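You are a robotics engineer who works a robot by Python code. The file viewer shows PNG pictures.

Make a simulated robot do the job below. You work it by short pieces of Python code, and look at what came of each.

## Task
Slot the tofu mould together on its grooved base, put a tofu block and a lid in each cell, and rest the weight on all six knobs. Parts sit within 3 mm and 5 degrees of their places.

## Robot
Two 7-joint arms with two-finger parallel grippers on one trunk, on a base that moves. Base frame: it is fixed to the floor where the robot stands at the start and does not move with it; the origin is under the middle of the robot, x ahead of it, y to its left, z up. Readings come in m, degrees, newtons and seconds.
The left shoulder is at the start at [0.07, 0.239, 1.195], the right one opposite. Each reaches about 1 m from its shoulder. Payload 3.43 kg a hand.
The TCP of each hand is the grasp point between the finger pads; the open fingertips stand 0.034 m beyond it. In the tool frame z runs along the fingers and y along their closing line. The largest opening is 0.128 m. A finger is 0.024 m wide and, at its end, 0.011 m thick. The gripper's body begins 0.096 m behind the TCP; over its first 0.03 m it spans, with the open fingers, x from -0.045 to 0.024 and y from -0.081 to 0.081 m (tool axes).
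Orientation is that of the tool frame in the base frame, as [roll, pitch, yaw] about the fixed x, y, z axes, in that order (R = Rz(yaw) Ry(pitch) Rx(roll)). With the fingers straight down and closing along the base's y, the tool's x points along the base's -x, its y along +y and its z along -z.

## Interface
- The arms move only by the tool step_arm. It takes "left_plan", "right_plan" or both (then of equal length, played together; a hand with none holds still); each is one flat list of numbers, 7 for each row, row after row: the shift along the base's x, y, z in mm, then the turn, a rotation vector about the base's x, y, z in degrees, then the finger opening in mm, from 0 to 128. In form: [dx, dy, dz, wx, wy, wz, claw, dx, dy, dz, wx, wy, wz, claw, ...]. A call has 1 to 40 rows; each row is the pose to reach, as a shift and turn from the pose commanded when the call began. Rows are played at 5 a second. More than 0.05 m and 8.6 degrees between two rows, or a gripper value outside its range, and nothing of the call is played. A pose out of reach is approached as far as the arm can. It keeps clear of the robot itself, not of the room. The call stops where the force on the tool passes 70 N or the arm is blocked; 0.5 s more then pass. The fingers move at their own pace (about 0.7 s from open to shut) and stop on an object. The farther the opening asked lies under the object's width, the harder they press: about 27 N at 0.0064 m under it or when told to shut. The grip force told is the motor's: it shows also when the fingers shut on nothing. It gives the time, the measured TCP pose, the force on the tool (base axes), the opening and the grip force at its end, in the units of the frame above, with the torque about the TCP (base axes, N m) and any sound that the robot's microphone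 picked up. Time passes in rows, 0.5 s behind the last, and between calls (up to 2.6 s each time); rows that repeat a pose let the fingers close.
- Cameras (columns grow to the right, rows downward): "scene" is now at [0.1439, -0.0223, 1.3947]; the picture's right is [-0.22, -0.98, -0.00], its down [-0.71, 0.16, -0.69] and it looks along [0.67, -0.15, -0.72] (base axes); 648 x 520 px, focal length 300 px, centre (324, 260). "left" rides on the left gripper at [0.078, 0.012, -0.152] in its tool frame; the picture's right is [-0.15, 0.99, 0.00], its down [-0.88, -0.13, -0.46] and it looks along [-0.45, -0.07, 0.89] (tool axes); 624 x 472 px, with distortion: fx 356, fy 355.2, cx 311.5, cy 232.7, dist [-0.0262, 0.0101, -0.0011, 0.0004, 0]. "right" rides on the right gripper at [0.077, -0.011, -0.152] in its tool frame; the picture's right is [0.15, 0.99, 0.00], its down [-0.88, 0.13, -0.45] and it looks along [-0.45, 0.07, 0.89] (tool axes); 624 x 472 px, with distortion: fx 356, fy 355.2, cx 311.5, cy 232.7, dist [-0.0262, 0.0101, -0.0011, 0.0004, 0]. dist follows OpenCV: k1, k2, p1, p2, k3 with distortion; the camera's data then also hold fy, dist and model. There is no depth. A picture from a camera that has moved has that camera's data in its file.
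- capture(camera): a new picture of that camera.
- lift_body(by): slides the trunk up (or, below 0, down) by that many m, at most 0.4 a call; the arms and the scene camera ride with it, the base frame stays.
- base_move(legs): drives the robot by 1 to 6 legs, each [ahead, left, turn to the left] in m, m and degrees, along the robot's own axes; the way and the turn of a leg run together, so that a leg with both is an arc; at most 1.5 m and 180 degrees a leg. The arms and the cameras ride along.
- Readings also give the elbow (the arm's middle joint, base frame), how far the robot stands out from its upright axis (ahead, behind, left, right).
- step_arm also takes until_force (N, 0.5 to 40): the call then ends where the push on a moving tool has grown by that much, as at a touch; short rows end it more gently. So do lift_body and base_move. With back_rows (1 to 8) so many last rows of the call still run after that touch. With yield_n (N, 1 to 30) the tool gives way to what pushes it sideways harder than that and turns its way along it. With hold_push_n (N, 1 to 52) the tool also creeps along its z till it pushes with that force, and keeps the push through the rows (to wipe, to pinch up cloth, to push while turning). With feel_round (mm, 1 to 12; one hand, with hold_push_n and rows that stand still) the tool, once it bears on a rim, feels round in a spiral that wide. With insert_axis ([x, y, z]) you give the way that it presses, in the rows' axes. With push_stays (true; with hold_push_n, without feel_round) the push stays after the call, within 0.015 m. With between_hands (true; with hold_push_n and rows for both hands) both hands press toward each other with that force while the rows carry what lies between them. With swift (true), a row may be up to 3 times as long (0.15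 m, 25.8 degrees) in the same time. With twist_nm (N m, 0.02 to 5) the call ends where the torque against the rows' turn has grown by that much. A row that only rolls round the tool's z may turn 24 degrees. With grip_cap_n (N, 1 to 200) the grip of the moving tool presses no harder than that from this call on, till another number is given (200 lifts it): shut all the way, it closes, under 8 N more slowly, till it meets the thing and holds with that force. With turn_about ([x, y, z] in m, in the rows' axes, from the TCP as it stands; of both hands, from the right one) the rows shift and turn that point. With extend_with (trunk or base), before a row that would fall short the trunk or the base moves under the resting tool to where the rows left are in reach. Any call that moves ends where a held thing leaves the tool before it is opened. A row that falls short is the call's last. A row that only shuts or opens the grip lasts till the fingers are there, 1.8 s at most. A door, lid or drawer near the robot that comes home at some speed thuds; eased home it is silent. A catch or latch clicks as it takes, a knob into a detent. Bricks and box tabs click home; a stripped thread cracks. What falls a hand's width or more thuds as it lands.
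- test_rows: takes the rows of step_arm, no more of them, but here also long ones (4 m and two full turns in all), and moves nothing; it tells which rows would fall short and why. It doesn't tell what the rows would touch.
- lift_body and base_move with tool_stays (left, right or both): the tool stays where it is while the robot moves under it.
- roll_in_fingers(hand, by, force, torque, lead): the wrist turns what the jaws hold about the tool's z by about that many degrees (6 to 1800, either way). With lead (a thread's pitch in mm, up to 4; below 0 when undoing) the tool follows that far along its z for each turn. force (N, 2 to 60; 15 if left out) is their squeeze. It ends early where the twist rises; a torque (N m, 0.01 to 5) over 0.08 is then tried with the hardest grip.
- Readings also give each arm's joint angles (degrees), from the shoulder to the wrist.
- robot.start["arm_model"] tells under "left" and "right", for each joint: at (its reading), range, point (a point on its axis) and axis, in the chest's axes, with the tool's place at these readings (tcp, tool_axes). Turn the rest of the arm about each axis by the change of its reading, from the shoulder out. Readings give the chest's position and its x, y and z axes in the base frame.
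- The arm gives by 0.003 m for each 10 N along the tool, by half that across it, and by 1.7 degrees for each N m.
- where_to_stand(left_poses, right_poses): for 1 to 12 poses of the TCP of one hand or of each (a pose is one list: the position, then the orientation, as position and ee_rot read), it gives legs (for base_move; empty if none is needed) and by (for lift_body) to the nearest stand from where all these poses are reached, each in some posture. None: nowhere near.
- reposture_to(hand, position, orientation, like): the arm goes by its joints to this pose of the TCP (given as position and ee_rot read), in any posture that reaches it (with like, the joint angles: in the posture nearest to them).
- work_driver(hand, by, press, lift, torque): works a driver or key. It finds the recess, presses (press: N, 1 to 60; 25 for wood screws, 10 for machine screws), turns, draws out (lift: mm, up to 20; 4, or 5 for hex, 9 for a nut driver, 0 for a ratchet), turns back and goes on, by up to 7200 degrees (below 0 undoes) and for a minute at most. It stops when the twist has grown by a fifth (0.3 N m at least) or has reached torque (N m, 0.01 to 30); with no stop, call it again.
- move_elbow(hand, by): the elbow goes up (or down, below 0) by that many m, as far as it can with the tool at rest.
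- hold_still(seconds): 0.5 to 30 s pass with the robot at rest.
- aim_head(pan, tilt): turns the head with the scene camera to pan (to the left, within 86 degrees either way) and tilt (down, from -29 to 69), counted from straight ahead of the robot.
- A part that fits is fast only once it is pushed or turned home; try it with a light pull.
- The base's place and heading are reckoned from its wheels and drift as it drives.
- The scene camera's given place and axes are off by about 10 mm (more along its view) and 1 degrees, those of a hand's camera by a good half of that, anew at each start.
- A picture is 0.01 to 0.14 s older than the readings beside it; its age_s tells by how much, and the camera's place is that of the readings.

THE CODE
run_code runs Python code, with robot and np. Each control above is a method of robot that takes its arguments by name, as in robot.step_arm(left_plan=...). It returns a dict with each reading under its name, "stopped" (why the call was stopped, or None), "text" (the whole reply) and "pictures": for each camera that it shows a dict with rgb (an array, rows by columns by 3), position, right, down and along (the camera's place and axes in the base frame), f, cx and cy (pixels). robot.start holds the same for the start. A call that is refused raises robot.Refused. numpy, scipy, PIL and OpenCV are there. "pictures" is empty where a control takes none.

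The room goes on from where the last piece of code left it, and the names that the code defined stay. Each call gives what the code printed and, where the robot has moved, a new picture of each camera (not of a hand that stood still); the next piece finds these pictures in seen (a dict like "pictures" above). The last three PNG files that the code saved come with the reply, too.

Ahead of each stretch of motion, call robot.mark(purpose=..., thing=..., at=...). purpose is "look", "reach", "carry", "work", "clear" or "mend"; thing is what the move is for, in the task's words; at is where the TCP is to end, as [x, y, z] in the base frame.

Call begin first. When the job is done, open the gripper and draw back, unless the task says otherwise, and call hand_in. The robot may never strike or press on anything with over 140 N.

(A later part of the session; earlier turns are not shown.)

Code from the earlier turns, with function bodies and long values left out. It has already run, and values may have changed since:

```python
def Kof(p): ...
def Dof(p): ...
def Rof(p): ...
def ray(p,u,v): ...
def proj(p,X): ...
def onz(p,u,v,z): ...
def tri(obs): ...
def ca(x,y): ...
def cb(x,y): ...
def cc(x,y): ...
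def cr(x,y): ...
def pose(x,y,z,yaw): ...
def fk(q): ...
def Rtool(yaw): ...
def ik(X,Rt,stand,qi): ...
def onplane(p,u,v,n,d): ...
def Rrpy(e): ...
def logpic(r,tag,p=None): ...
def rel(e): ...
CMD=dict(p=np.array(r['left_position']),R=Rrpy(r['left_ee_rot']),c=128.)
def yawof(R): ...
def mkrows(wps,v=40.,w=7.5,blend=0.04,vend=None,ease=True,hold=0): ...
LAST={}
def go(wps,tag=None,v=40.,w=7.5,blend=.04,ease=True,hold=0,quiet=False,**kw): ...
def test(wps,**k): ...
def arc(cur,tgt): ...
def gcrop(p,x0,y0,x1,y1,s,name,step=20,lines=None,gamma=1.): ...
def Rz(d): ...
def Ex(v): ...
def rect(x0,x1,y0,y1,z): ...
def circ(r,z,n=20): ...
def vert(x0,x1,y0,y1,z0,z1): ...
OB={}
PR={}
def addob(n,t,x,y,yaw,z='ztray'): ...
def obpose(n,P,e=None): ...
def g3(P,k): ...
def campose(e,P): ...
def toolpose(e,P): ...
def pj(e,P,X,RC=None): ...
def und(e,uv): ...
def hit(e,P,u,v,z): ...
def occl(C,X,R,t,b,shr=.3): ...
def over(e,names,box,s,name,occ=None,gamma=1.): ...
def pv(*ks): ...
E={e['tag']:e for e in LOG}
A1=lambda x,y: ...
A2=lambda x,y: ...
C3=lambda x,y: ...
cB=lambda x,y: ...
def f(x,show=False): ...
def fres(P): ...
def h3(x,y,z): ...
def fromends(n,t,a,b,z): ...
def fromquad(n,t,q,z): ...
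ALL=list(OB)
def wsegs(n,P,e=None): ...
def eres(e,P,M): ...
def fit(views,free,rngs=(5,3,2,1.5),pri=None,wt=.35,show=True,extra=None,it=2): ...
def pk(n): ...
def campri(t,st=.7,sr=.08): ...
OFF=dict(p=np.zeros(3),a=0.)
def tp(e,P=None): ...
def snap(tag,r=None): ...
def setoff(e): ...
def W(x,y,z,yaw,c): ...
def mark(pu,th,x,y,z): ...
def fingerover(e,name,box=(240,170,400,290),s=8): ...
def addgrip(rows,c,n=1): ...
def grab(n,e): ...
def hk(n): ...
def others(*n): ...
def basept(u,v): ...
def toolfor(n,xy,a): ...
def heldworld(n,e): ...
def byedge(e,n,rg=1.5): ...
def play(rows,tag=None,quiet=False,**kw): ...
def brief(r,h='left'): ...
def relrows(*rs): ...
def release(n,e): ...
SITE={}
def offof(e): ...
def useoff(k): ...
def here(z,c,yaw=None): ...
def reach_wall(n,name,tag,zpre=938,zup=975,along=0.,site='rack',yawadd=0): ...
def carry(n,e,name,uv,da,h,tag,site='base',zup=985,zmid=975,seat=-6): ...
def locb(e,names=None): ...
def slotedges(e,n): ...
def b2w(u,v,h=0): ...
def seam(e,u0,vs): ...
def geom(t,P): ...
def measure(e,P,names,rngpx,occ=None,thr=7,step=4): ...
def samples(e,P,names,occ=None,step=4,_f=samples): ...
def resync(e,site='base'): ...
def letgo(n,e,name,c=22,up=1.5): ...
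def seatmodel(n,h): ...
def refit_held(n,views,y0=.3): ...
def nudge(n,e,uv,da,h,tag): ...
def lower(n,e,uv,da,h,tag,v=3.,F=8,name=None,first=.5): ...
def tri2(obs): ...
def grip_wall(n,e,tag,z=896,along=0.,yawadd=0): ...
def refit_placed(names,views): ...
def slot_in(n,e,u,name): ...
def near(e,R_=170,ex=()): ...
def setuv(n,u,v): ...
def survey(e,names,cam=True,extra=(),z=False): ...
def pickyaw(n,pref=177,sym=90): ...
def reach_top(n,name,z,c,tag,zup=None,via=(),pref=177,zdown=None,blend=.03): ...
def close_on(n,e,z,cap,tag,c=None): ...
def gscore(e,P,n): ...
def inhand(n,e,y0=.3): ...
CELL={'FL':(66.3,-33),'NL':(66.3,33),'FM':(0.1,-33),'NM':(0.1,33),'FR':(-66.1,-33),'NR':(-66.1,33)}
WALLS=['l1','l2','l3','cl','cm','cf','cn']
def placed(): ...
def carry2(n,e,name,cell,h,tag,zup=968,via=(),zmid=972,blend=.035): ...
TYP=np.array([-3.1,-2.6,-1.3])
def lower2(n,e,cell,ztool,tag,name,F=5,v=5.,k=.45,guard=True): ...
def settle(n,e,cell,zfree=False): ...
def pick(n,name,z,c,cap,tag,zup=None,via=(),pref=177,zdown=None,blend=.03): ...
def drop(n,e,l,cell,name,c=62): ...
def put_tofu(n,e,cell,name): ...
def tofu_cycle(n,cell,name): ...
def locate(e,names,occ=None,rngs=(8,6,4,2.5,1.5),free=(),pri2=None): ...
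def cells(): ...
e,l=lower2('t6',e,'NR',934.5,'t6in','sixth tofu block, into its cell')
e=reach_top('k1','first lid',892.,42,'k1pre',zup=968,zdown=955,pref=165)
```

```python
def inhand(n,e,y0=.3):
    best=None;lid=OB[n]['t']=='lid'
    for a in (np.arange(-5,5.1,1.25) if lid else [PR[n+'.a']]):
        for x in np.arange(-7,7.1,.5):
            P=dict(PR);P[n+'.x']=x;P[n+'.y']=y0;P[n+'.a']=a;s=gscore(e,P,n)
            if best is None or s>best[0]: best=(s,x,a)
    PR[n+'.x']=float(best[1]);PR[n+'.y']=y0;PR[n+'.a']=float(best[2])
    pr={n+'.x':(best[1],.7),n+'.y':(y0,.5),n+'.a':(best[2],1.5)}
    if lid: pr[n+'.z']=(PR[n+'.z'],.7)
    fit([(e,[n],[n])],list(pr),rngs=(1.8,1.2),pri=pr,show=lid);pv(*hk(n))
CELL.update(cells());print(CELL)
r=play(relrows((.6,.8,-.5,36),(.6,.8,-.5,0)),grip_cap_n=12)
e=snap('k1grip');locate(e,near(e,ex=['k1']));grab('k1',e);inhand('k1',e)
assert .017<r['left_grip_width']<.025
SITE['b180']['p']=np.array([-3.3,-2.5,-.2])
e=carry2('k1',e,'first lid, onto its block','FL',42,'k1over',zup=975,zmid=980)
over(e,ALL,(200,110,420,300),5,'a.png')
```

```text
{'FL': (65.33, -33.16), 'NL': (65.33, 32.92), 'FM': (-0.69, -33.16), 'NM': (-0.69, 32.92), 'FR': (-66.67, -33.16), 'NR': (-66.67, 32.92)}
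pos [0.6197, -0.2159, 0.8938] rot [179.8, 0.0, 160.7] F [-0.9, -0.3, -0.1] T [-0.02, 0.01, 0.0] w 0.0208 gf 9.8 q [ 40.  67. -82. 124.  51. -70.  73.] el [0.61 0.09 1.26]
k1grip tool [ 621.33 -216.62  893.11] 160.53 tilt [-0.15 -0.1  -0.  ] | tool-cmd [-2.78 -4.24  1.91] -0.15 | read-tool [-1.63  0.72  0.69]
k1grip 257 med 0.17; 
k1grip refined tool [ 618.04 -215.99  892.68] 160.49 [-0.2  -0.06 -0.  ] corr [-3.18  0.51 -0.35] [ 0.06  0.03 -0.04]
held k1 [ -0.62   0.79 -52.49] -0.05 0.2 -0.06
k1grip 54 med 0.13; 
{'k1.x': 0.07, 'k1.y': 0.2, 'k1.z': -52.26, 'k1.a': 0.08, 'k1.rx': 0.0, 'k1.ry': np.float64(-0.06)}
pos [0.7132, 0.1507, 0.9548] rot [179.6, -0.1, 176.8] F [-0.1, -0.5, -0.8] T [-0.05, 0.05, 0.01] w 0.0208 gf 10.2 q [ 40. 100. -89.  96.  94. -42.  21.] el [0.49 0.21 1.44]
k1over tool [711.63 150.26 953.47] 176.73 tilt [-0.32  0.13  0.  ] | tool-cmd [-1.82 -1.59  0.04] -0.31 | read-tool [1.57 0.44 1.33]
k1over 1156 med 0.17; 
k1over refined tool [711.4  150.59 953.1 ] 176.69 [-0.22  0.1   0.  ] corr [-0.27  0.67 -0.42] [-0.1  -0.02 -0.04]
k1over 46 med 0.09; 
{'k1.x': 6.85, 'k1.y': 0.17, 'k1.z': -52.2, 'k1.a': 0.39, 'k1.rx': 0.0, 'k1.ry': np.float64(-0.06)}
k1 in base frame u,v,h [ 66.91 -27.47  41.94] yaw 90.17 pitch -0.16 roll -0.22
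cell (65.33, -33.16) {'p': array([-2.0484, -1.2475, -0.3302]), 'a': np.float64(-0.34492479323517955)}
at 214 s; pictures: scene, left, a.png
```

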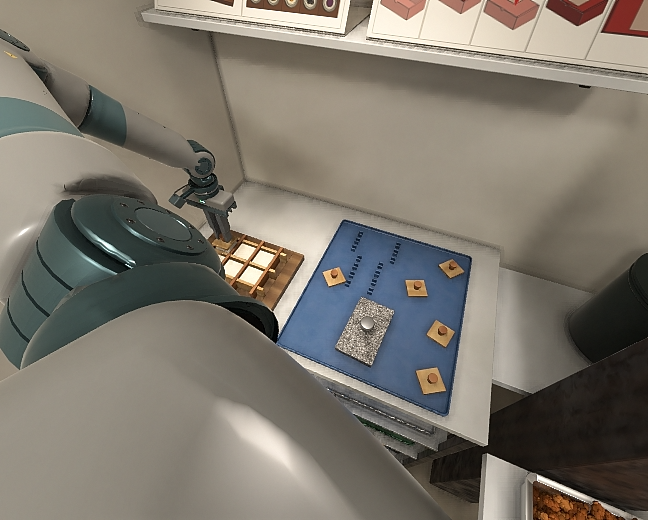

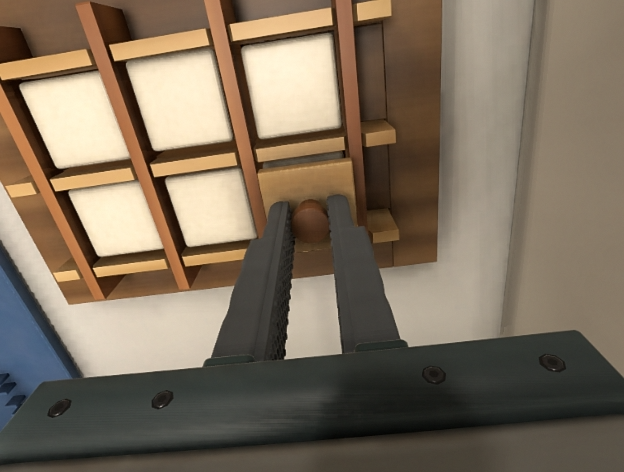

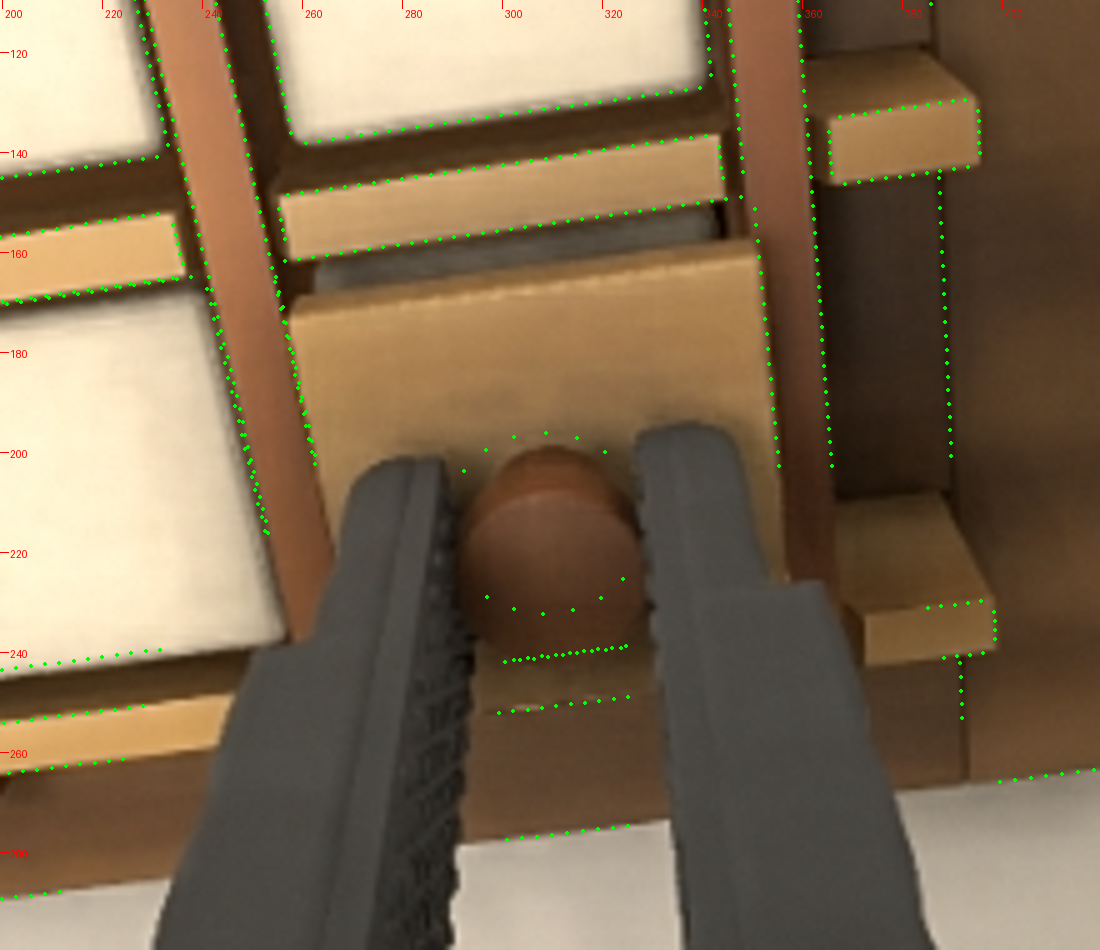

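```python
inhand_wide=inhand
def inhand_local(n,e,y0=.3):
    pr={n+'.x':(PR[n+'.x'],.4),n+'.y':(PR[n+'.y'],.3),n+'.a':(PR[n+'.a'],.5)}
    fit([(e,[n],[n])],list(pr),rngs=(1.5,1.2),pri=pr);pv(*hk(n))
PR.update({'k1.x':.07,'k1.y':.2,'k1.z':-52.26,'k1.a':.08})
inhand_local('k1',e);heldworld('k1',e)
over(e,ALL,(230,130,390,270),6,'a.png');over(E['k1grip'],['k1'],(230,130,390,270),6,'b.png')
```

```text
k1over 53 med 0.11; 
{'k1.x': 0.17, 'k1.y': 0.17, 'k1.z': -52.26, 'k1.a': 0.06, 'k1.rx': 0.0, 'k1.ry': np.float64(-0.06)}
k1 in base frame u,v,h [ 66.88 -34.15  41.87] yaw 89.84 pitch -0.16 roll -0.22
at 214 s; pictures: a.png, b.png
```

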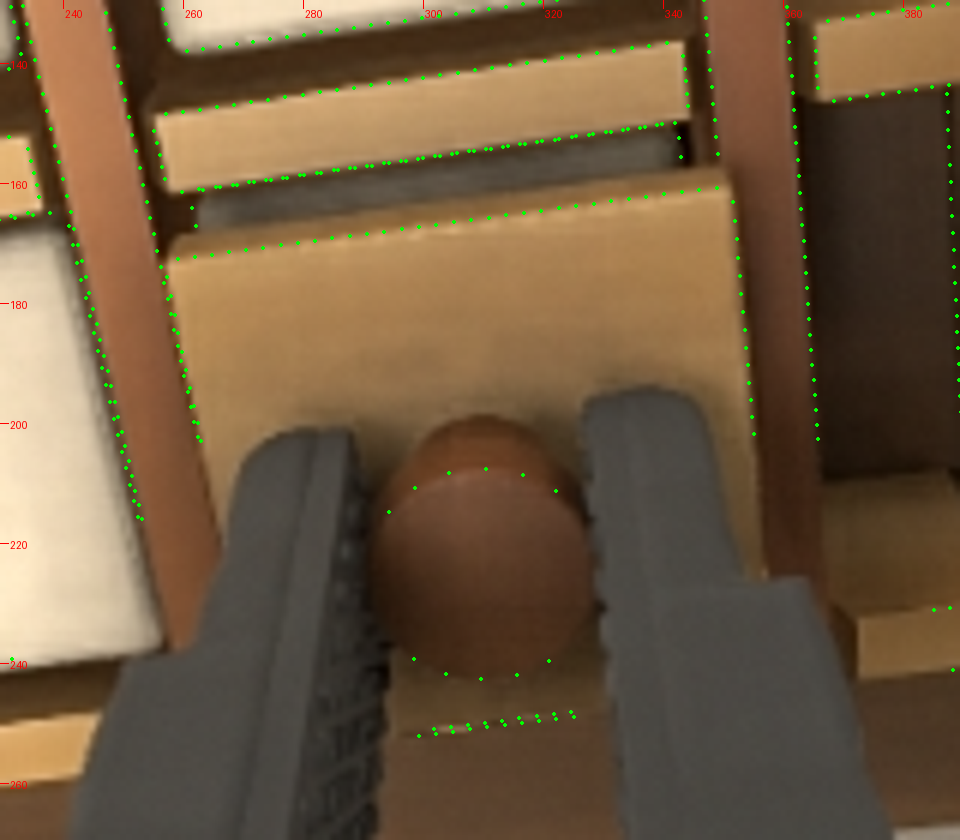

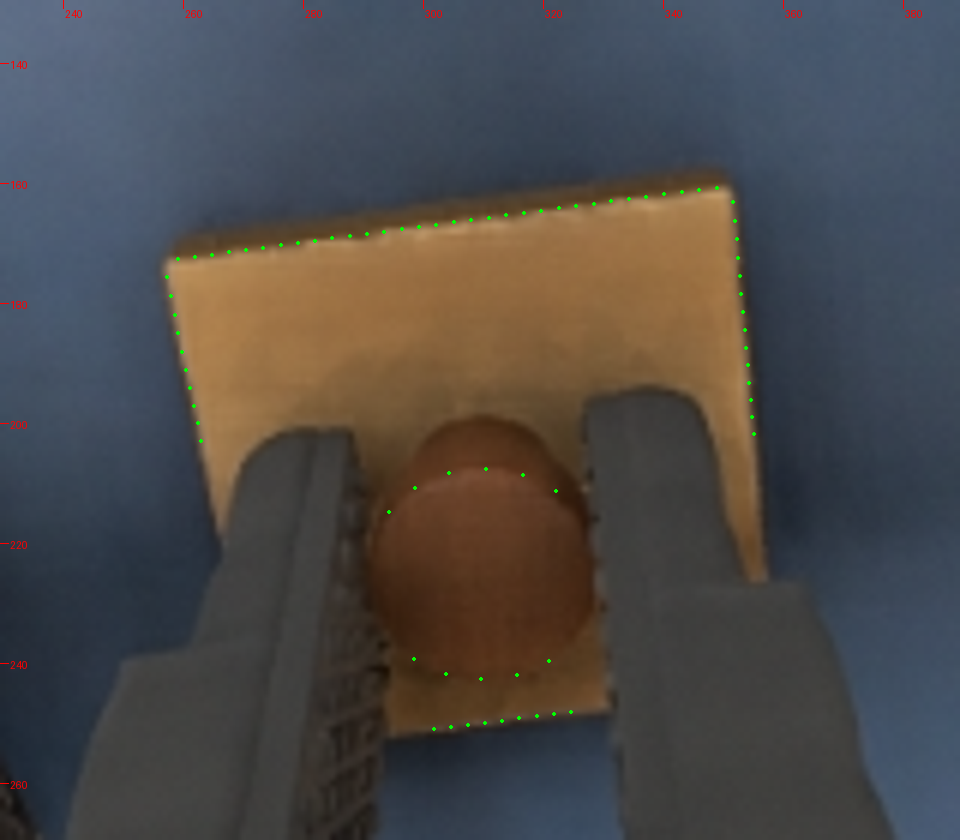

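```python
def inhand(n,e,y0=.3):
    return inhand_wide(n,e) if e['tag'].endswith('grip') else inhand_local(n,e)
TYP[:]=[-3.5,-2.5,-.1]
def lower3(n,e,cell,h,tag,name,F=4,k=.45):
    setoff(e);OFF['p']=k*OFF['p']+(1-k)*TYP
    zt=PR['zb']+h-PR[n+'.z'];X,Y,A=toolfor(n,basept(*CELL[cell]),PR['base.a']+90);mark('carry',name,X,Y,zt)
    end=mkrows([W(X,Y,zt,A,CMD['c'])],ease=False)[-1]
    zs=np.r_[-.7,-2.,np.linspace(-2,end[2],int(np.ceil((-end[2]-2)/3.2))+1)[1:]]
    rows=np.tile(end,(len(zs),1));rows[:,2]=zs
    play(rows,until_force=F)
    e=snap(tag);locb(e);inhand(n,e);l,yw=heldworld(n,e);print('cell',CELL[cell],offof(e));return e,l
e,l=lower3('k1',e,'FL',28.3,'k1in','first lid, onto its block')
over(e,ALL,(230,130,390,290),6,'a.png')
```

```text
pos [0.7099, 0.1498, 0.9426] rot [179.6, 0.0, 176.8] F [1.4, -0.1, 3.4] T [0.0, 0.02, -0.01] w 0.0208 gf 9.7 q [ 39.  99. -89.  96.  93. -40.  22.] el [0.5  0.21 1.44]
k1in tool [709.77 148.61 941.26] 176.92 tilt [-0.13  0.08  0.  ] | tool-cmd [-3.33 -2.64  1.52] -0.28 | read-tool [0.13 1.19 1.34]
k1in 1187 med 0.19; 
k1in refined tool [709.09 149.   940.82] 176.74 [-0.2   0.07  0.  ] corr [-0.66  0.47 -0.45] [ 0.07 -0.01 -0.18]
k1in 57 med 0.1; 
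{'k1.x': 0.08, 'k1.y': 0.24, 'k1.z': -52.26, 'k1.a': 0.08, 'k1.rx': 0.0, 'k1.ry': np.float64(-0.06)}
k1 in base frame u,v,h [ 65.08 -32.05  29.58] yaw 89.91 pitch -0.13 roll -0.2
cell (65.33, -33.16) {'p': array([-3.9988, -2.2442,  1.0798]), 'a': np.float64(-0.4547695258009412)}
at 216 s; pictures: scene, left, a.png
```

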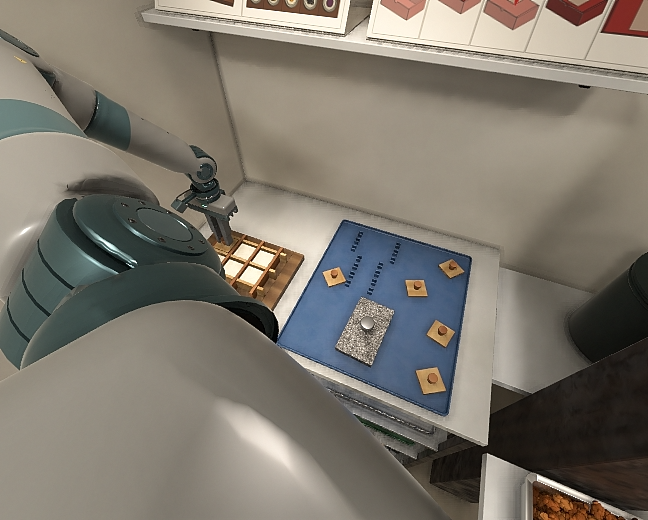

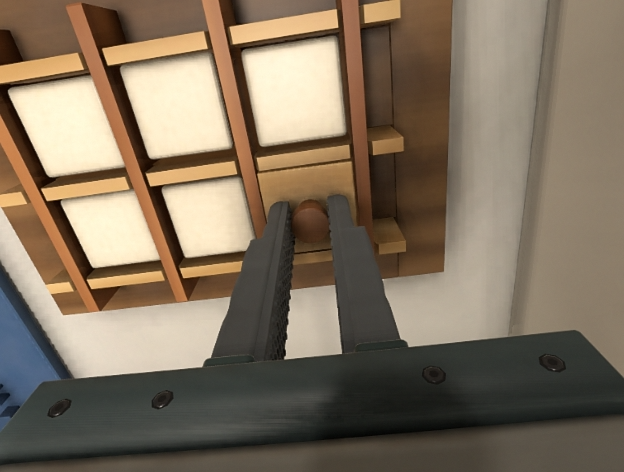

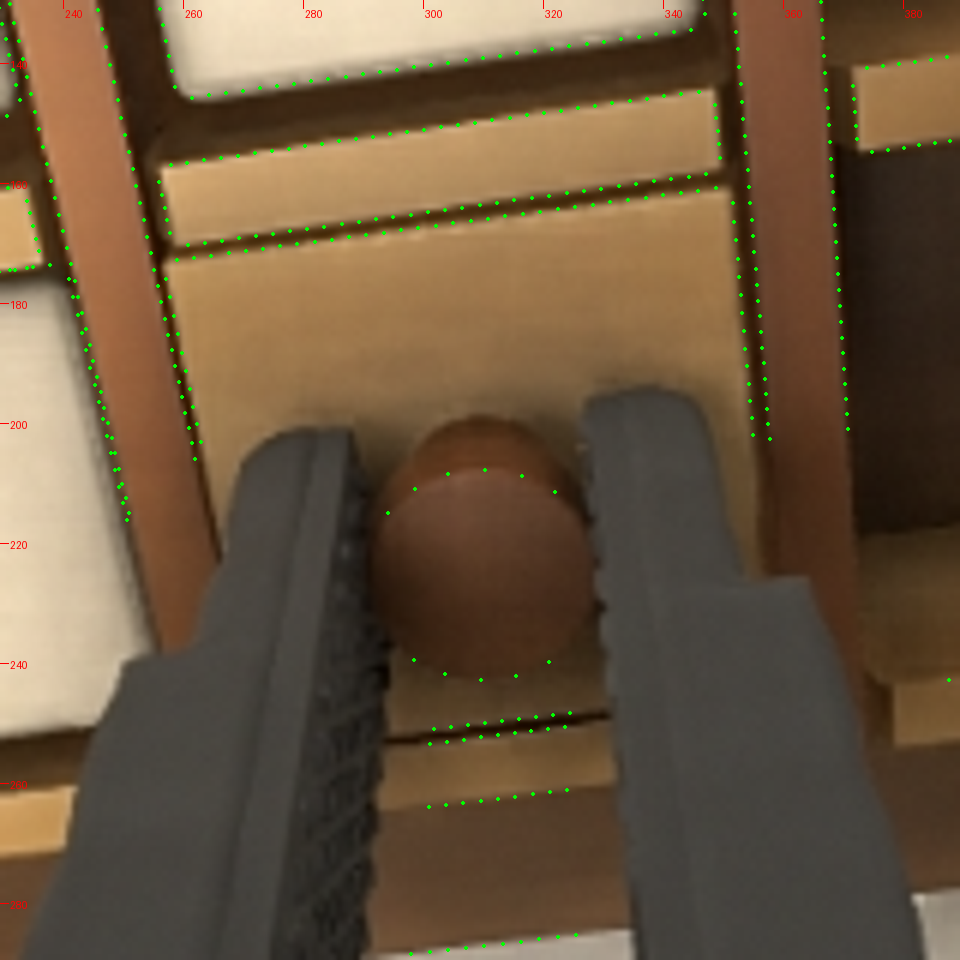

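```python
TYP[:]=[-4.1,-2.5,0.]
SITE['tray']['p']=np.array([-5.8,-4.2,.3])
def lid_go(n,e,name):
    release(n,e);PR[n+'.z']=PR['zb']+29.6;t=tp(e)[0];mark('clear',name,t[0],t[1],985)
    play(relrows((0,0,.7,40)),quiet=True)
def lid_cycle(n,cell,name,pref,via=()):
    e=pick(n,name,892.,40,12,n+'grip',zup=990,zdown=975,pref=pref,via=via)
    assert .017<LAST['r']['left_grip_width']<.025
    over(e,[n],(230,130,390,270),4,'a.png')
    e=carry2(n,e,name+', onto its block',cell,42,n+'over',zup=985,zmid=1000,blend=.03)
    e,l=lower3(n,e,cell,29.2,n+'in',name+', onto its block')
    over(e,ALL,(230,130,390,290),6,'b.png');return e
lid_go('k1',e,'first lid')
e=lid_cycle('k2','NL','second lid',140)
```

```text
pos [0.7448, -0.1877, 0.8919] rot [179.9, -0.1, 131.0] F [0.8, 0.0, 2.1] T [-0.01, -0.03, 0.04] w 0.0207 gf 10.5 q [ 46.  67. -79. 105.  65. -66.  22.] el [0.62 0.09 1.28]
k2grip tool [ 743.61 -190.19  892.73] 130.93 tilt [-0.01 -0.02 -0.  ] | tool-cmd [-3.27 -1.    1.03] -0.05 | read-tool [ 1.19  2.49 -0.83]
k2grip 173 med 0.21; 
k2grip refined tool [ 743.45 -189.97  890.66] 130.91 [-0.03 -0.01 -0.  ] corr [-0.16  0.17 -2.05] [ 0.03 -0.01 -0.02]
{'p': array([-3.4332, -0.7757, -1.0435]), 'a': np.float64(-0.07092432559596773)}
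held k2 [ -1.03   4.06 -50.46] -0.1 0.03 -0.01
k2grip 59 med 0.12; 
{'k2.x': -1.41, 'k2.y': 0.28, 'k2.z': -50.33, 'k2.a': -0.1, 'k2.rx': 0.0, 'k2.ry': np.float64(-0.01)}
pos [0.6434, 0.1545, 0.9522] rot [179.9, -0.2, 177.1] F [0.2, 0.1, -0.1] T [-0.01, 0.0, 0.01] w 0.0207 gf 10.3 q [ 39. 105. -96. 106.  87. -34.  28.] el [0.47 0.22 1.47]
k2over tool [643.58 152.24 952.97] 177.04 tilt [-0.23  0.29  0.  ] | tool-cmd [-2.41 -3.32  1.46] -0.17 | read-tool [-0.18  2.26 -0.77]
k2over 989 med 0.16; 
k2over refined tool [642.22 153.5  951.94] 176.99 [-0.13  0.19  0.  ] corr [-1.58  1.61 -1.19] [-0.1  -0.09 -0.05]
k2over 52 med 0.1; 
{'k2.x': -1.3, 'k2.y': 0.23, 'k2.z': -50.33, 'k2.a': -0.06, 'k2.rx': 0.0, 'k2.ry': np.float64(-0.01)}
k2 in base frame u,v,h [65.9  33.69 42.62] yaw 90.02 pitch -0.2 roll -0.13
cell (65.33, 32.92) {'p': array([-3.7644, -2.0577,  0.4295]), 'a': np.float64(-0.2187130835850155)}
pos [0.6451, 0.1529, 0.9401] rot [179.8, -0.2, 177.2] F [-0.3, 1.1, 2.6] T [-0.02, 0.02, 0.02] w 0.0207 gf 10.8 q [ 39. 103. -96. 104.  86. -33.  29.] el [0.47 0.22 1.46]
k2in tool [643.86 152.06 940.18] 177.04 tilt [-0.16  0.29  0.  ] | tool-cmd [-2.88 -3.24  1.87] -0.15 | read-tool [ 1.24  0.84 -0.08]
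k2in 992 med 0.17; 
k2in refined tool [643.36 152.63 939.24] 177.0 [-0.08  0.23  0.  ] corr [-0.63  0.83 -1.03] [-0.08 -0.05 -0.04]
k2in 58 med 0.15; 
{'k2.x': -1.36, 'k2.y': 0.26, 'k2.z': -50.33, 'k2.a': -0.07, 'k2.rx': 0.0, 'k2.ry': np.float64(-0.01)}
k2 in base frame u,v,h [65.03 32.48 29.93] yaw 90.02 pitch -0.24 roll -0.08
cell (65.33, 32.92) {'p': array([-3.3807, -2.6745,  0.9283]), 'a': np.float64(-0.19106241972437488)}
at 227 s; pictures: scene, left, a.png, b.png
```

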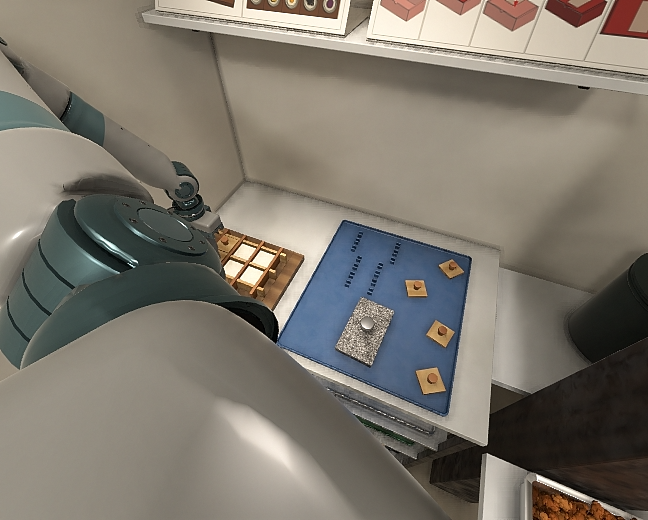

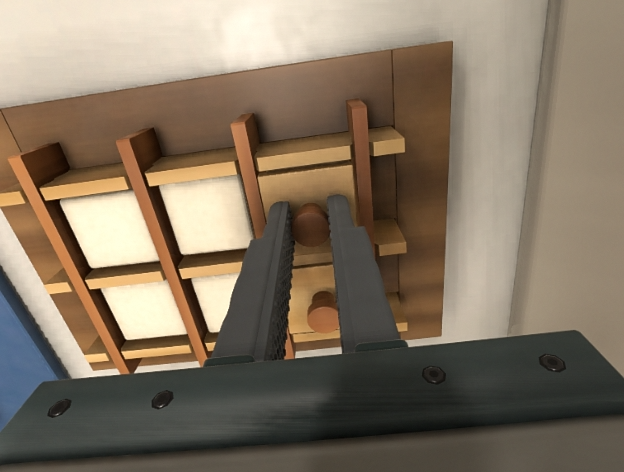

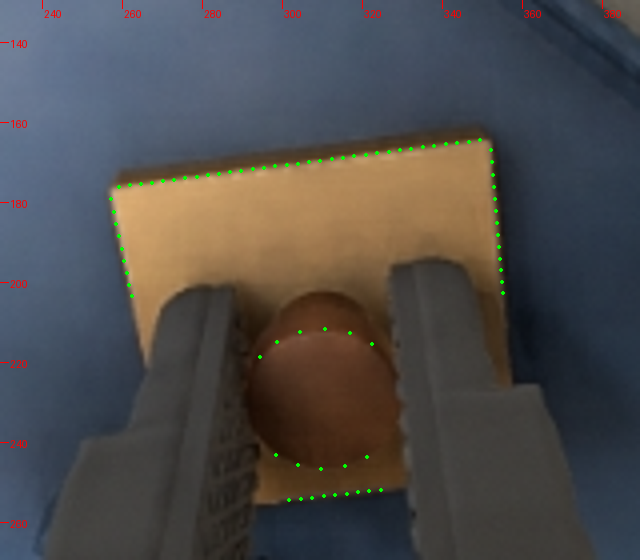

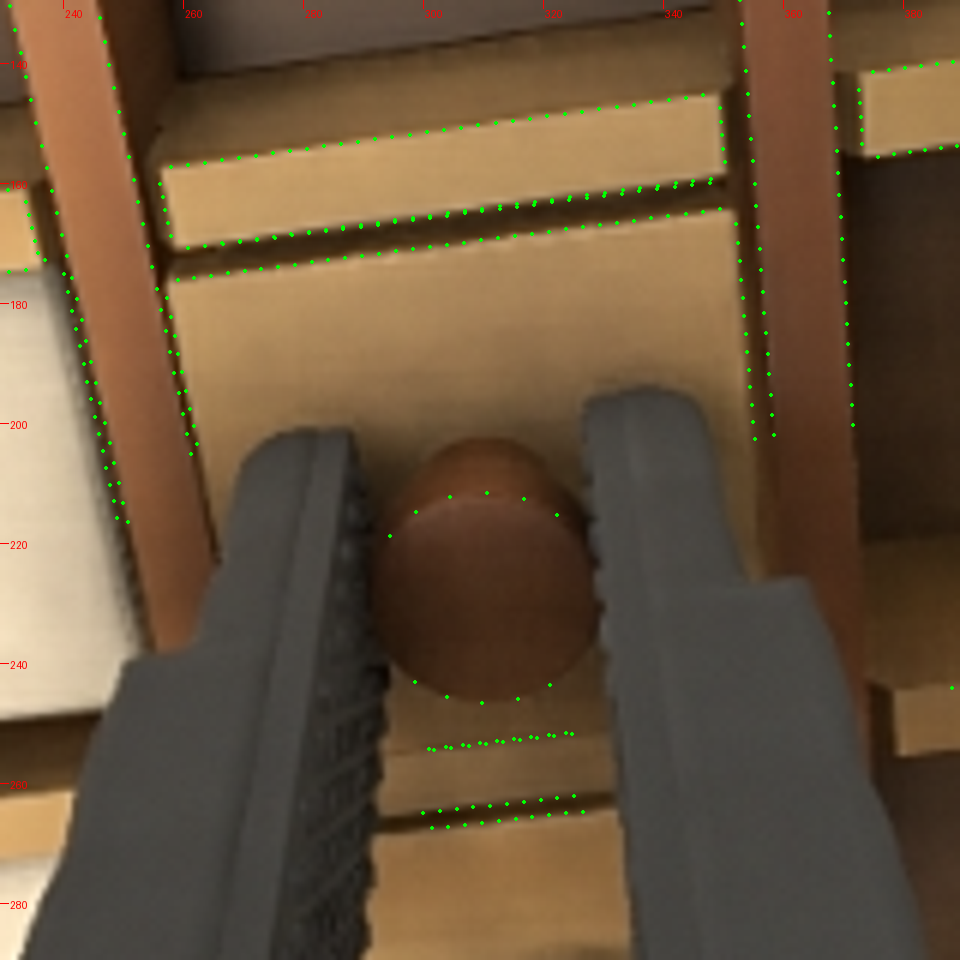

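```python
TYP[:]=[-3.6,-2.6,0.]
SITE['tray']['p']=np.array([-6.,-4.8,-.3])
lid_go('k2',e,'second lid')
e=lid_cycle('k5','FM','third lid',200)
```

```text
pos [0.7922, -0.4291, 0.8942] rot [179.7, 0.0, -159.7] F [0.5, 0.4, 0.7] T [0.02, -0.01, 0.01] w 0.0209 gf 10.8 q [ 56.  37. -78.  83.  64. -78.  96.] el [ 0.68 -0.12  1.21]
k5grip tool [ 791.42 -431.5   894.58] -159.85 tilt [-0.23 -0.09 -0.  ] | tool-cmd [-1.88 -3.9   2.28] -0.05 | read-tool [ 0.78  2.4  -0.38]
k5grip 147 med 0.17; 
k5grip refined tool [ 788.83 -431.79  893.36] -159.81 [-0.25 -0.05 -0.  ] corr [-2.46 -0.34 -1.16] [-0.    0.04  0.04]
{'p': array([-4.4732, -4.1794,  1.0558]), 'a': np.float64(-0.0166345563454513)}
held k5 [  1.69   0.29 -53.16] -0.15 0.25 -0.05
k5grip 59 med 0.1; 
{'k5.x': 1.37, 'k5.y': 0.22, 'k5.z': -52.93, 'k5.a': -0.03, 'k5.rx': 0.0, 'k5.ry': np.float64(-0.05)}
pos [0.7085, 0.0821, 0.955] rot [179.9, 0.0, 177.1] F [-0.1, 0.6, 0.0] T [-0.03, -0.04, -0.01] w 0.0209 gf 10.6 q [ 42.  98. -86. 104.  84. -46.  37.] el [0.5  0.21 1.43]
k5over tool [707.86  81.18 955.47] 177.04 tilt [-0.03 -0.06 -0.  ] | tool-cmd [-3.32 -4.69  1.37] -0.11 | read-tool [ 0.64  0.92 -0.47]
k5over 1274 med 0.15; 
k5over refined tool [707.21  82.29 954.33] 177.06 [-0.   -0.08 -0.  ] corr [-0.71  1.15 -1.19] [-0.03 -0.02  0.02]
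k5over 56 med 0.1; 
{'k5.x': 1.43, 'k5.y': 0.25, 'k5.z': -52.93, 'k5.a': 0.04, 'k5.rx': 0.0, 'k5.ry': np.float64(-0.05)}
k5 in base frame u,v,h [ -1.83 -32.56  42.42] yaw 90.18 pitch 0.03 roll -0.0
cell (-0.69, -33.16) {'p': array([-3.9709, -3.5769,  0.2207]), 'a': np.float64(-0.08658331681144205)}
pos [0.7103, 0.0852, 0.944] rot [-180.0, 0.0, 177.1] F [-0.6, -1.1, 2.9] T [0.0, 0.0, 0.02] w 0.0209 gf 10.8 q [ 41.  96. -87. 103.  83. -44.  36.] el [0.51 0.21 1.42]
k5in tool [709.56  83.1  941.51] 177.01 tilt [-0.09 -0.1  -0.  ] | tool-cmd [-2.15 -3.33  0.51] 0.04 | read-tool [0.74 2.1  2.49]
k5in 1324 med 0.15; 
k5in refined tool [708.33  83.36 941.86] 177.04 [-0.01 -0.09 -0.  ] corr [-1.2   0.45  0.34] [-0.09  0.01  0.03]
k5in 58 med 0.1; 
{'k5.x': 1.38, 'k5.y': 0.29, 'k5.z': -52.93, 'k5.a': -0.03, 'k5.rx': 0.0, 'k5.ry': np.float64(-0.05)}
k5 in base frame u,v,h [ -0.74 -33.68  29.95] yaw 90.09 pitch 0.04 roll -0.01
cell (-0.69, -33.16) {'p': array([-3.3863, -3.0706,  0.8531]), 'a': np.float64(0.07638376438561068)}
at 241 s; pictures: scene, left, a.png, b.png
```

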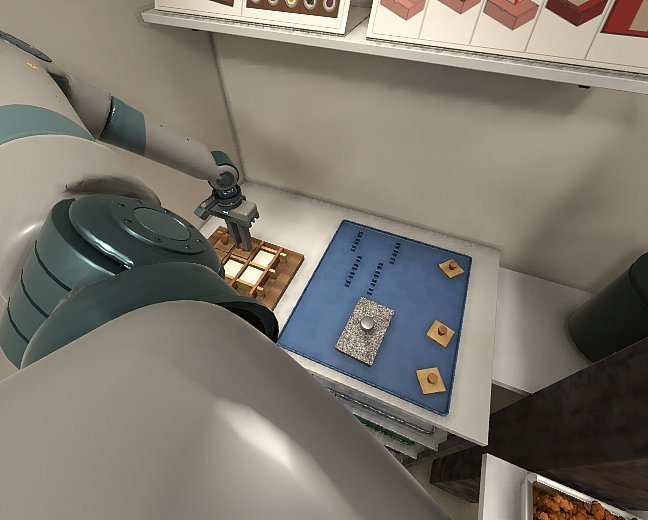

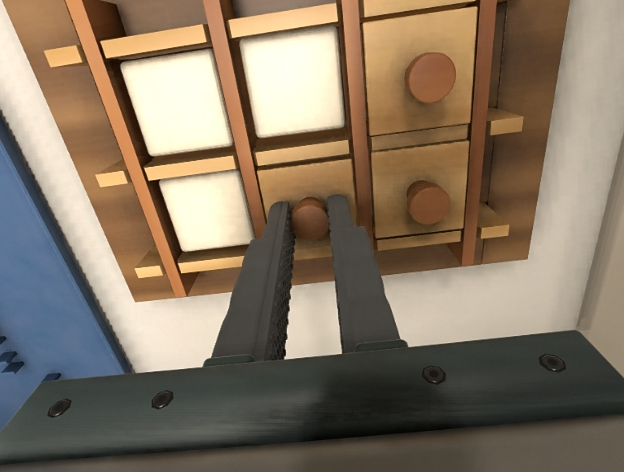

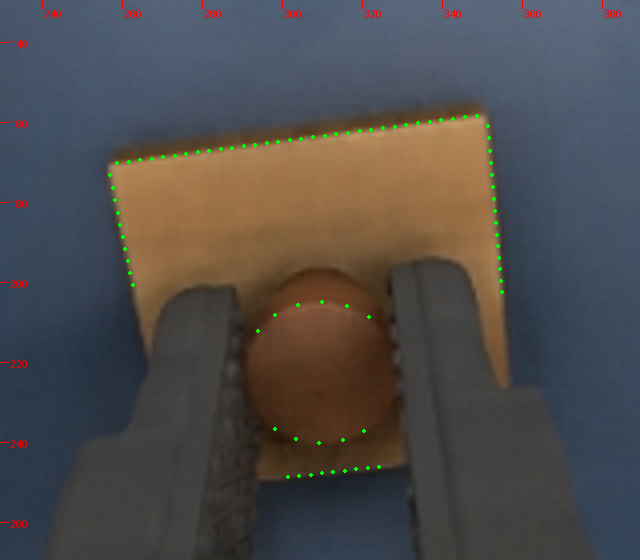

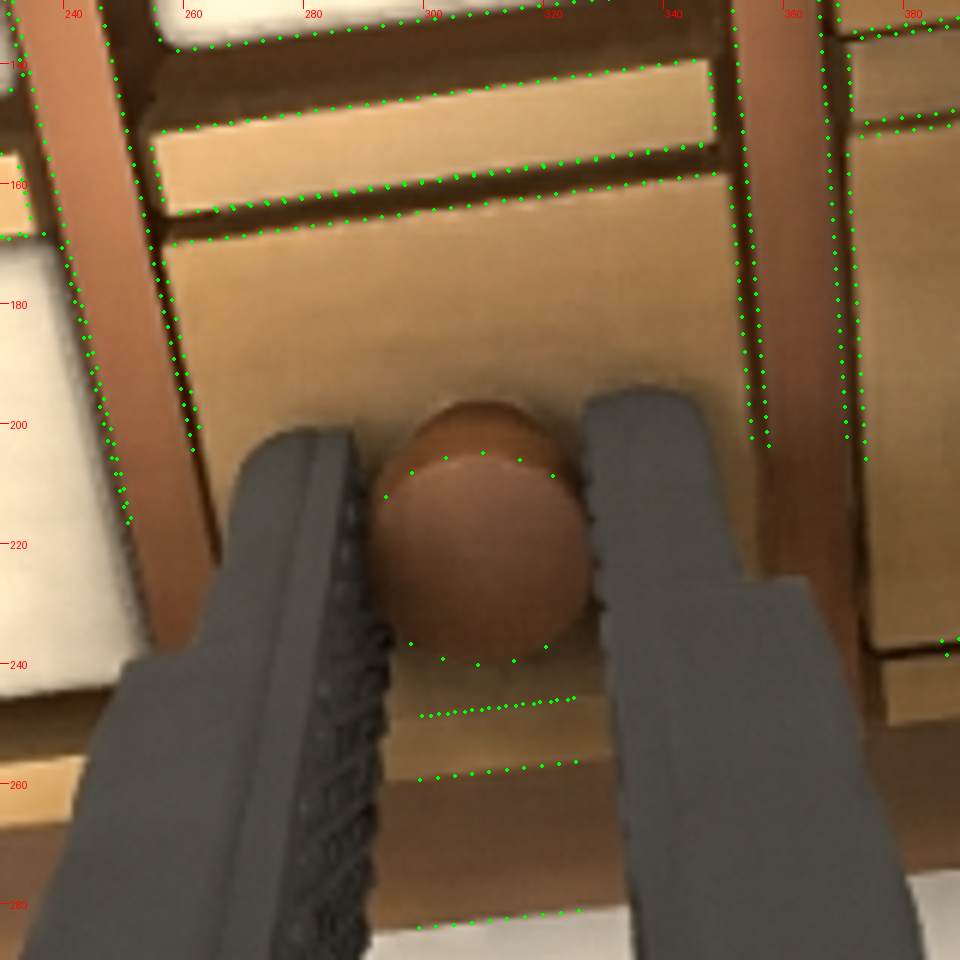

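```python
sav=dict(PR)
for n in ('t4','t6','t5'):
    PR.update(tS=sav['tS'],tH=29.2);fit([(e,[n],ALL)],pk(n)+(['tS'] if n!='t5' else []),rngs=(3,2,1.5));print(round(PR['tS'],1),end=' ');heldworld(n,e)
PR.update(tS=sav['tS'],tH=sav['tH'])
gcrop(e['p'],215,0,375,160,6,'a.png')
```

```text
k5in 95 med 0.2; 
50.7 t4 in base frame u,v,h [-0.24 35.16  0.  ] yaw 89.54 pitch 0.0 roll 0.0
k5in 96 med 0.24; 
50.8 t6 in base frame u,v,h [-65.99  33.57   0.  ] yaw 89.79 pitch 0.0 roll 0.0
k5in 59 med 0.12; 
51.4 t5 in base frame u,v,h [-65.7  -31.77   0.  ] yaw 90.13 pitch 0.0 roll 0.0
at 241 s; pictures: a.png
```

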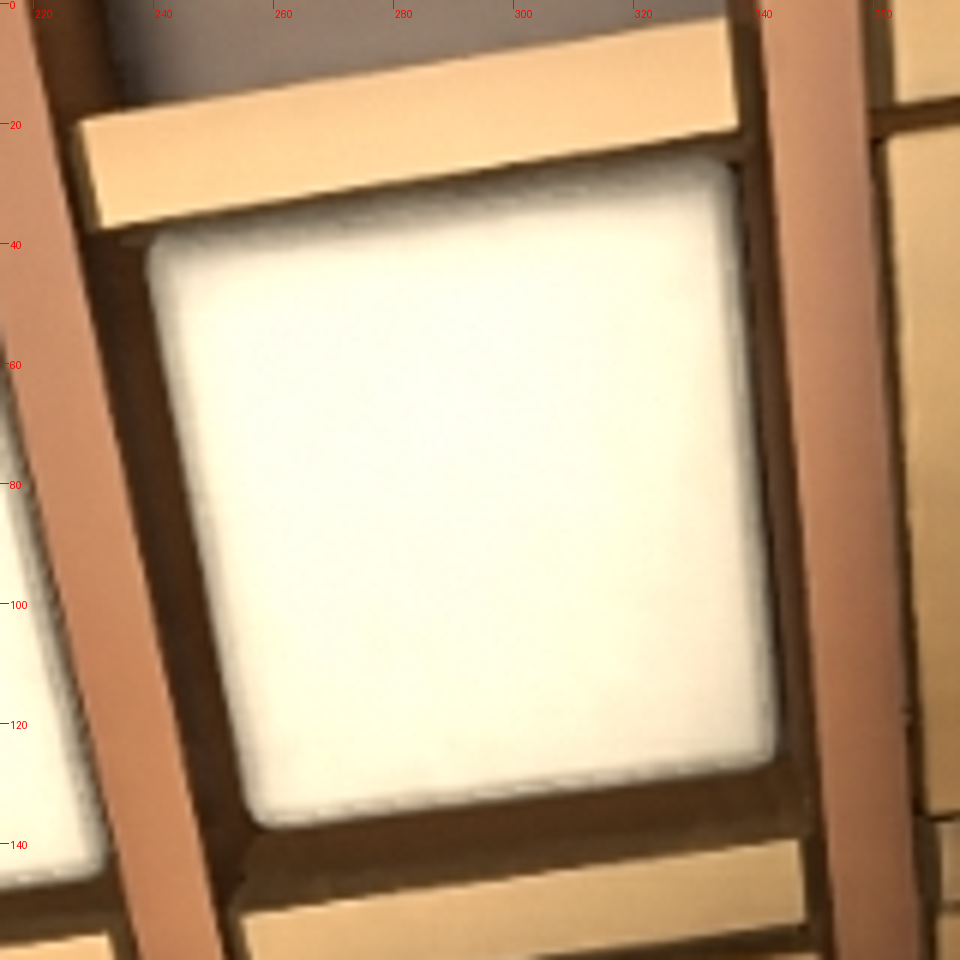

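```python
SITE['tray']['p']=np.array([-5.6,-3.6,-.3])
lid_go('k5',e,'third lid')
e=lid_cycle('k4','NM','fourth lid',165)
```

```text
pos [0.6709, -0.5165, 0.8929] rot [179.8, 0.1, 161.3] F [0.1, 0.6, -0.4] T [0.0, -0.02, 0.0] w 0.0211 gf 10.3 q [ 55.  28. -83.  94.  59. -83.  77.] el [ 0.67 -0.18  1.19]
k4grip tool [ 670.16 -516.78  892.79] 161.28 tilt [-0.15 -0.09 -0.  ] | tool-cmd [-3.26 -3.4   0.49] -0.09 | read-tool [0.74 0.28 0.11]
k4grip 111 med 0.17; 
k4grip refined tool [ 668.52 -517.76  893.41] 161.38 [-0.12 -0.06 -0.  ] corr [-1.61 -1.04  0.65] [-0.03  0.04  0.1 ]
{'p': array([-4.8946, -4.3776,  1.1053]), 'a': np.float64(0.01154387980770366)}
held k4 [  0.97  -0.4  -53.21] -0.18 0.12 -0.06
k4grip 58 med 0.15; 
{'k4.x': 1.14, 'k4.y': 0.33, 'k4.z': -52.84, 'k4.a': -0.47, 'k4.rx': 0.0, 'k4.ry': np.float64(-0.06)}
pos [0.6423, 0.0883, 0.9552] rot [179.7, 0.0, 177.5] F [0.2, 0.0, -0.6] T [0.03, 0.03, -0.01] w 0.0211 gf 10.8 q [ 37. 103. -90. 114.  76. -39.  46.] el [0.48 0.22 1.46]
k4over tool [642.16  86.34 955.18] 177.38 tilt [-0.22 -0.01 -0.  ] | tool-cmd [-2.82 -3.22  1.16] -0.21 | read-tool [0.14 1.96 0.02]
k4over 1071 med 0.14; 
k4over refined tool [641.36  86.81 953.94] 177.4 [-0.23 -0.03 -0.  ] corr [-0.86  0.42 -1.27] [ 0.01 -0.02  0.03]
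k4over 56 med 0.16; 
{'k4.x': 1.26, 'k4.y': 0.33, 'k4.z': -52.84, 'k4.a': -0.39, 'k4.rx': 0.0, 'k4.ry': np.float64(-0.06)}
k4 in base frame u,v,h [-0.74 33.31 42.12] yaw 90.1 pitch -0.03 roll -0.23
cell (-0.69, 32.92) {'p': array([-3.6186, -2.7476, -0.0799]), 'a': np.float64(-0.18178851994431966)}
pos [0.6432, 0.0874, 0.9431] rot [179.7, -0.1, 177.4] F [-0.9, 0.2, -0.6] T [-0.04, 0.02, -0.01] w 0.0211 gf 10.3 q [ 36. 102. -90. 113.  74. -38.  46.] el [0.48 0.21 1.45]
    ["stopped in row 6 (left hand): the force on the tool changed by as much as was asked; the commanded pose now lies on the row's line, as far along as the tool got"]
k4in tool [642.14  86.44 942.61] 177.39 tilt [-0.26 -0.12 -0.  ] | tool-cmd [-3.26 -3.28 -0.49] -0.1 | read-tool [1.06 0.96 0.49]
k4in 1117 med 0.14; 
k4in refined tool [641.71  86.93 941.74] 177.38 [-0.24 -0.05 -0.  ] corr [-0.23  0.55 -0.77] [-0.02  0.07 -0.01]
k4in 59 med 0.1; 
{'k4.x': 1.24, 'k4.y': 0.37, 'k4.z': -52.84, 'k4.a': -0.44, 'k4.rx': 0.0, 'k4.ry': np.float64(-0.06)}
k4 in base frame u,v,h [-0.64 32.94 29.93] yaw 90.03 pitch -0.02 roll -0.24
cell (-0.69, 32.92) {'p': array([-3.695 , -2.7837, -1.3576]), 'a': np.float64(-0.10951232159257529)}
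at 256 s; pictures: scene, left, a.png, b.png
```

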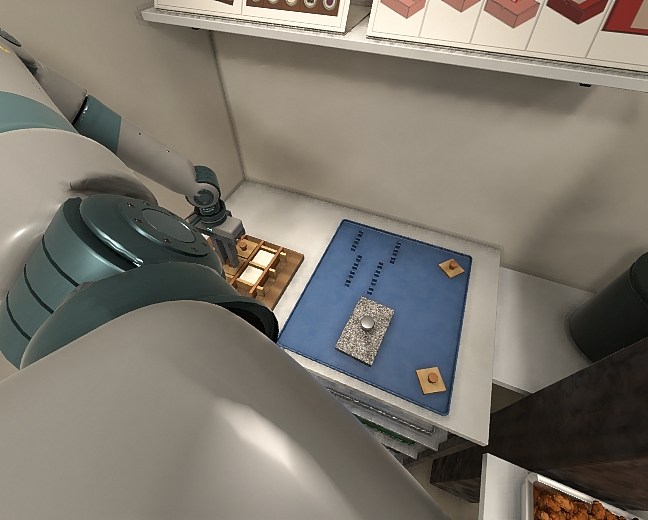

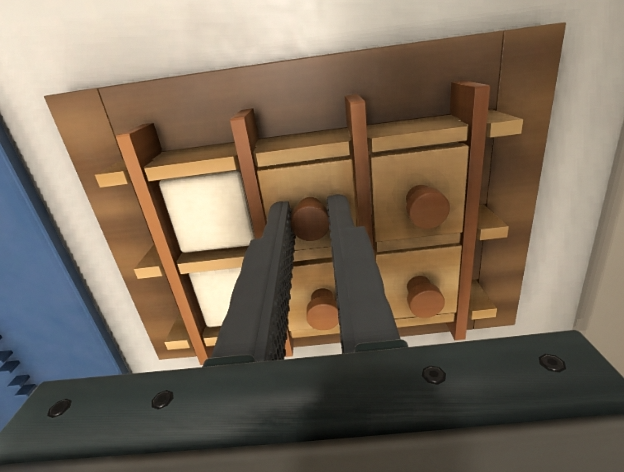

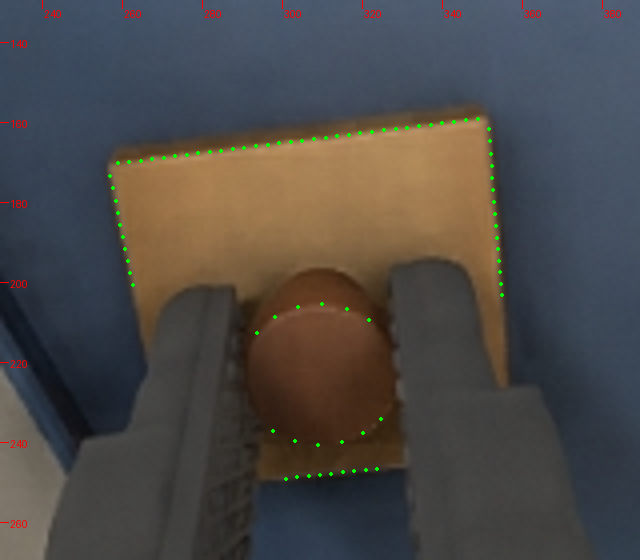

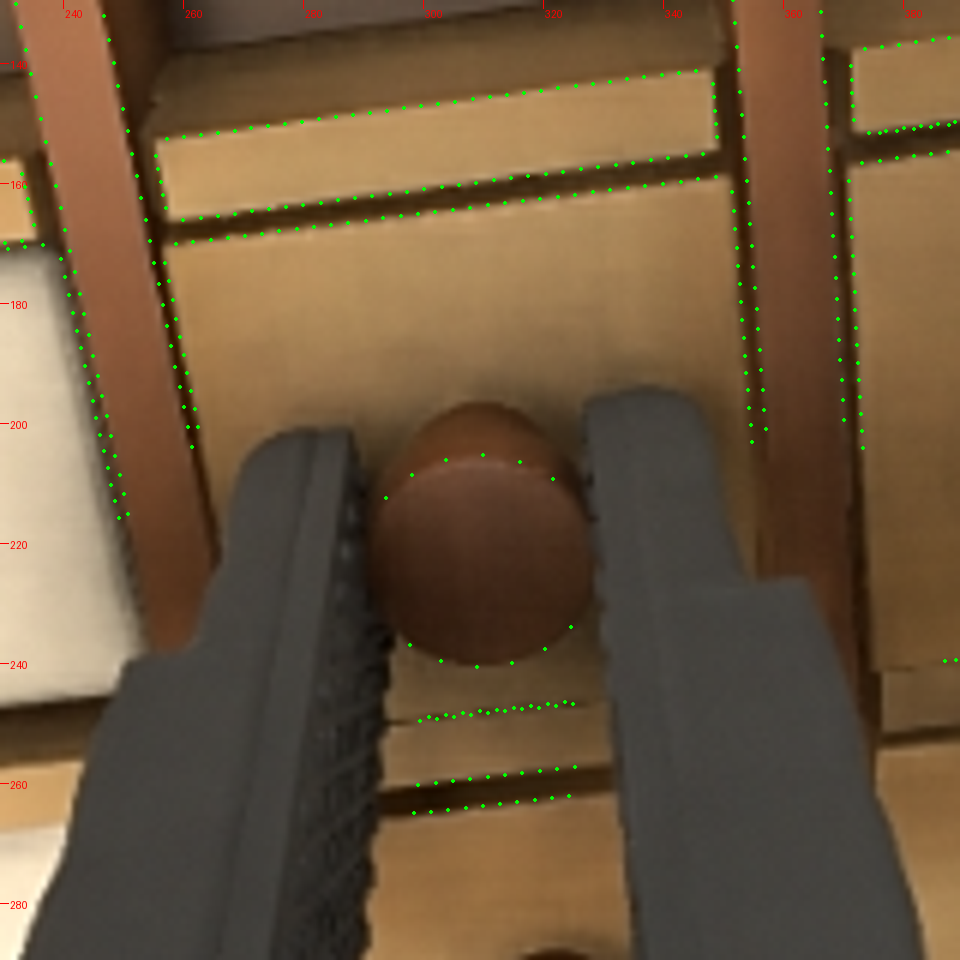

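```python
CMD['p']=CMD['p']-[0,0,.0014]
SITE['tray']['p']=np.array([-4.2,-3.4,0.])
lid_go('k4',e,'fourth lid')
e=lid_cycle('k6','FR','fifth lid',140)
```

```text
pos [0.8984, -0.5196, 0.8931] rot [179.7, -0.3, 136.9] F [-0.2, 0.0, -0.3] T [-0.01, -0.02, 0.02] w 0.0 gf 0.1 q [ 63.  16. -73.  39.  66. -76.   9.] el [ 0.67 -0.28  1.23]
k6grip tool [ 898.64 -520.51  893.34] 136.91 tilt [-0.26  0.23  0.  ] | tool-cmd [-2.86 -2.53  1.34] -0.02 | read-tool [-0.24  0.91 -0.24]
k6grip 0 med None; 
k6grip refined tool [ 898.64 -520.51  893.34] 136.91 [-0.26  0.23  0.  ] corr [0. 0. 0.] [0. 0. 0.]
{'p': array([-2.8573, -2.5292,  1.345 ]), 'a': np.float64(-0.016085165335709917)}
held k6 [  0.18   1.79 -53.15] -0.15 0.26 0.23
k6grip 0 med None; 
{'k6.x': 6.5, 'k6.y': 0.3, 'k6.z': -53.15, 'k6.a': 5.0, 'k6.rx': 0.0, 'k6.ry': np.float64(0.23)}
Traceback (most recent call last):
  File "code85", line 5, in <module>
    e=lid_cycle('k6','FR','fifth lid',140)
  File "code81", line 9, in lid_cycle
    assert .017<LAST['r']['left_grip_width']<.025
           ^^^^^^^^^^^^^^^^^^^^^^^^^^^^^^^^^^^^^^
AssertionError
at 265 s; pictures: scene, left
```

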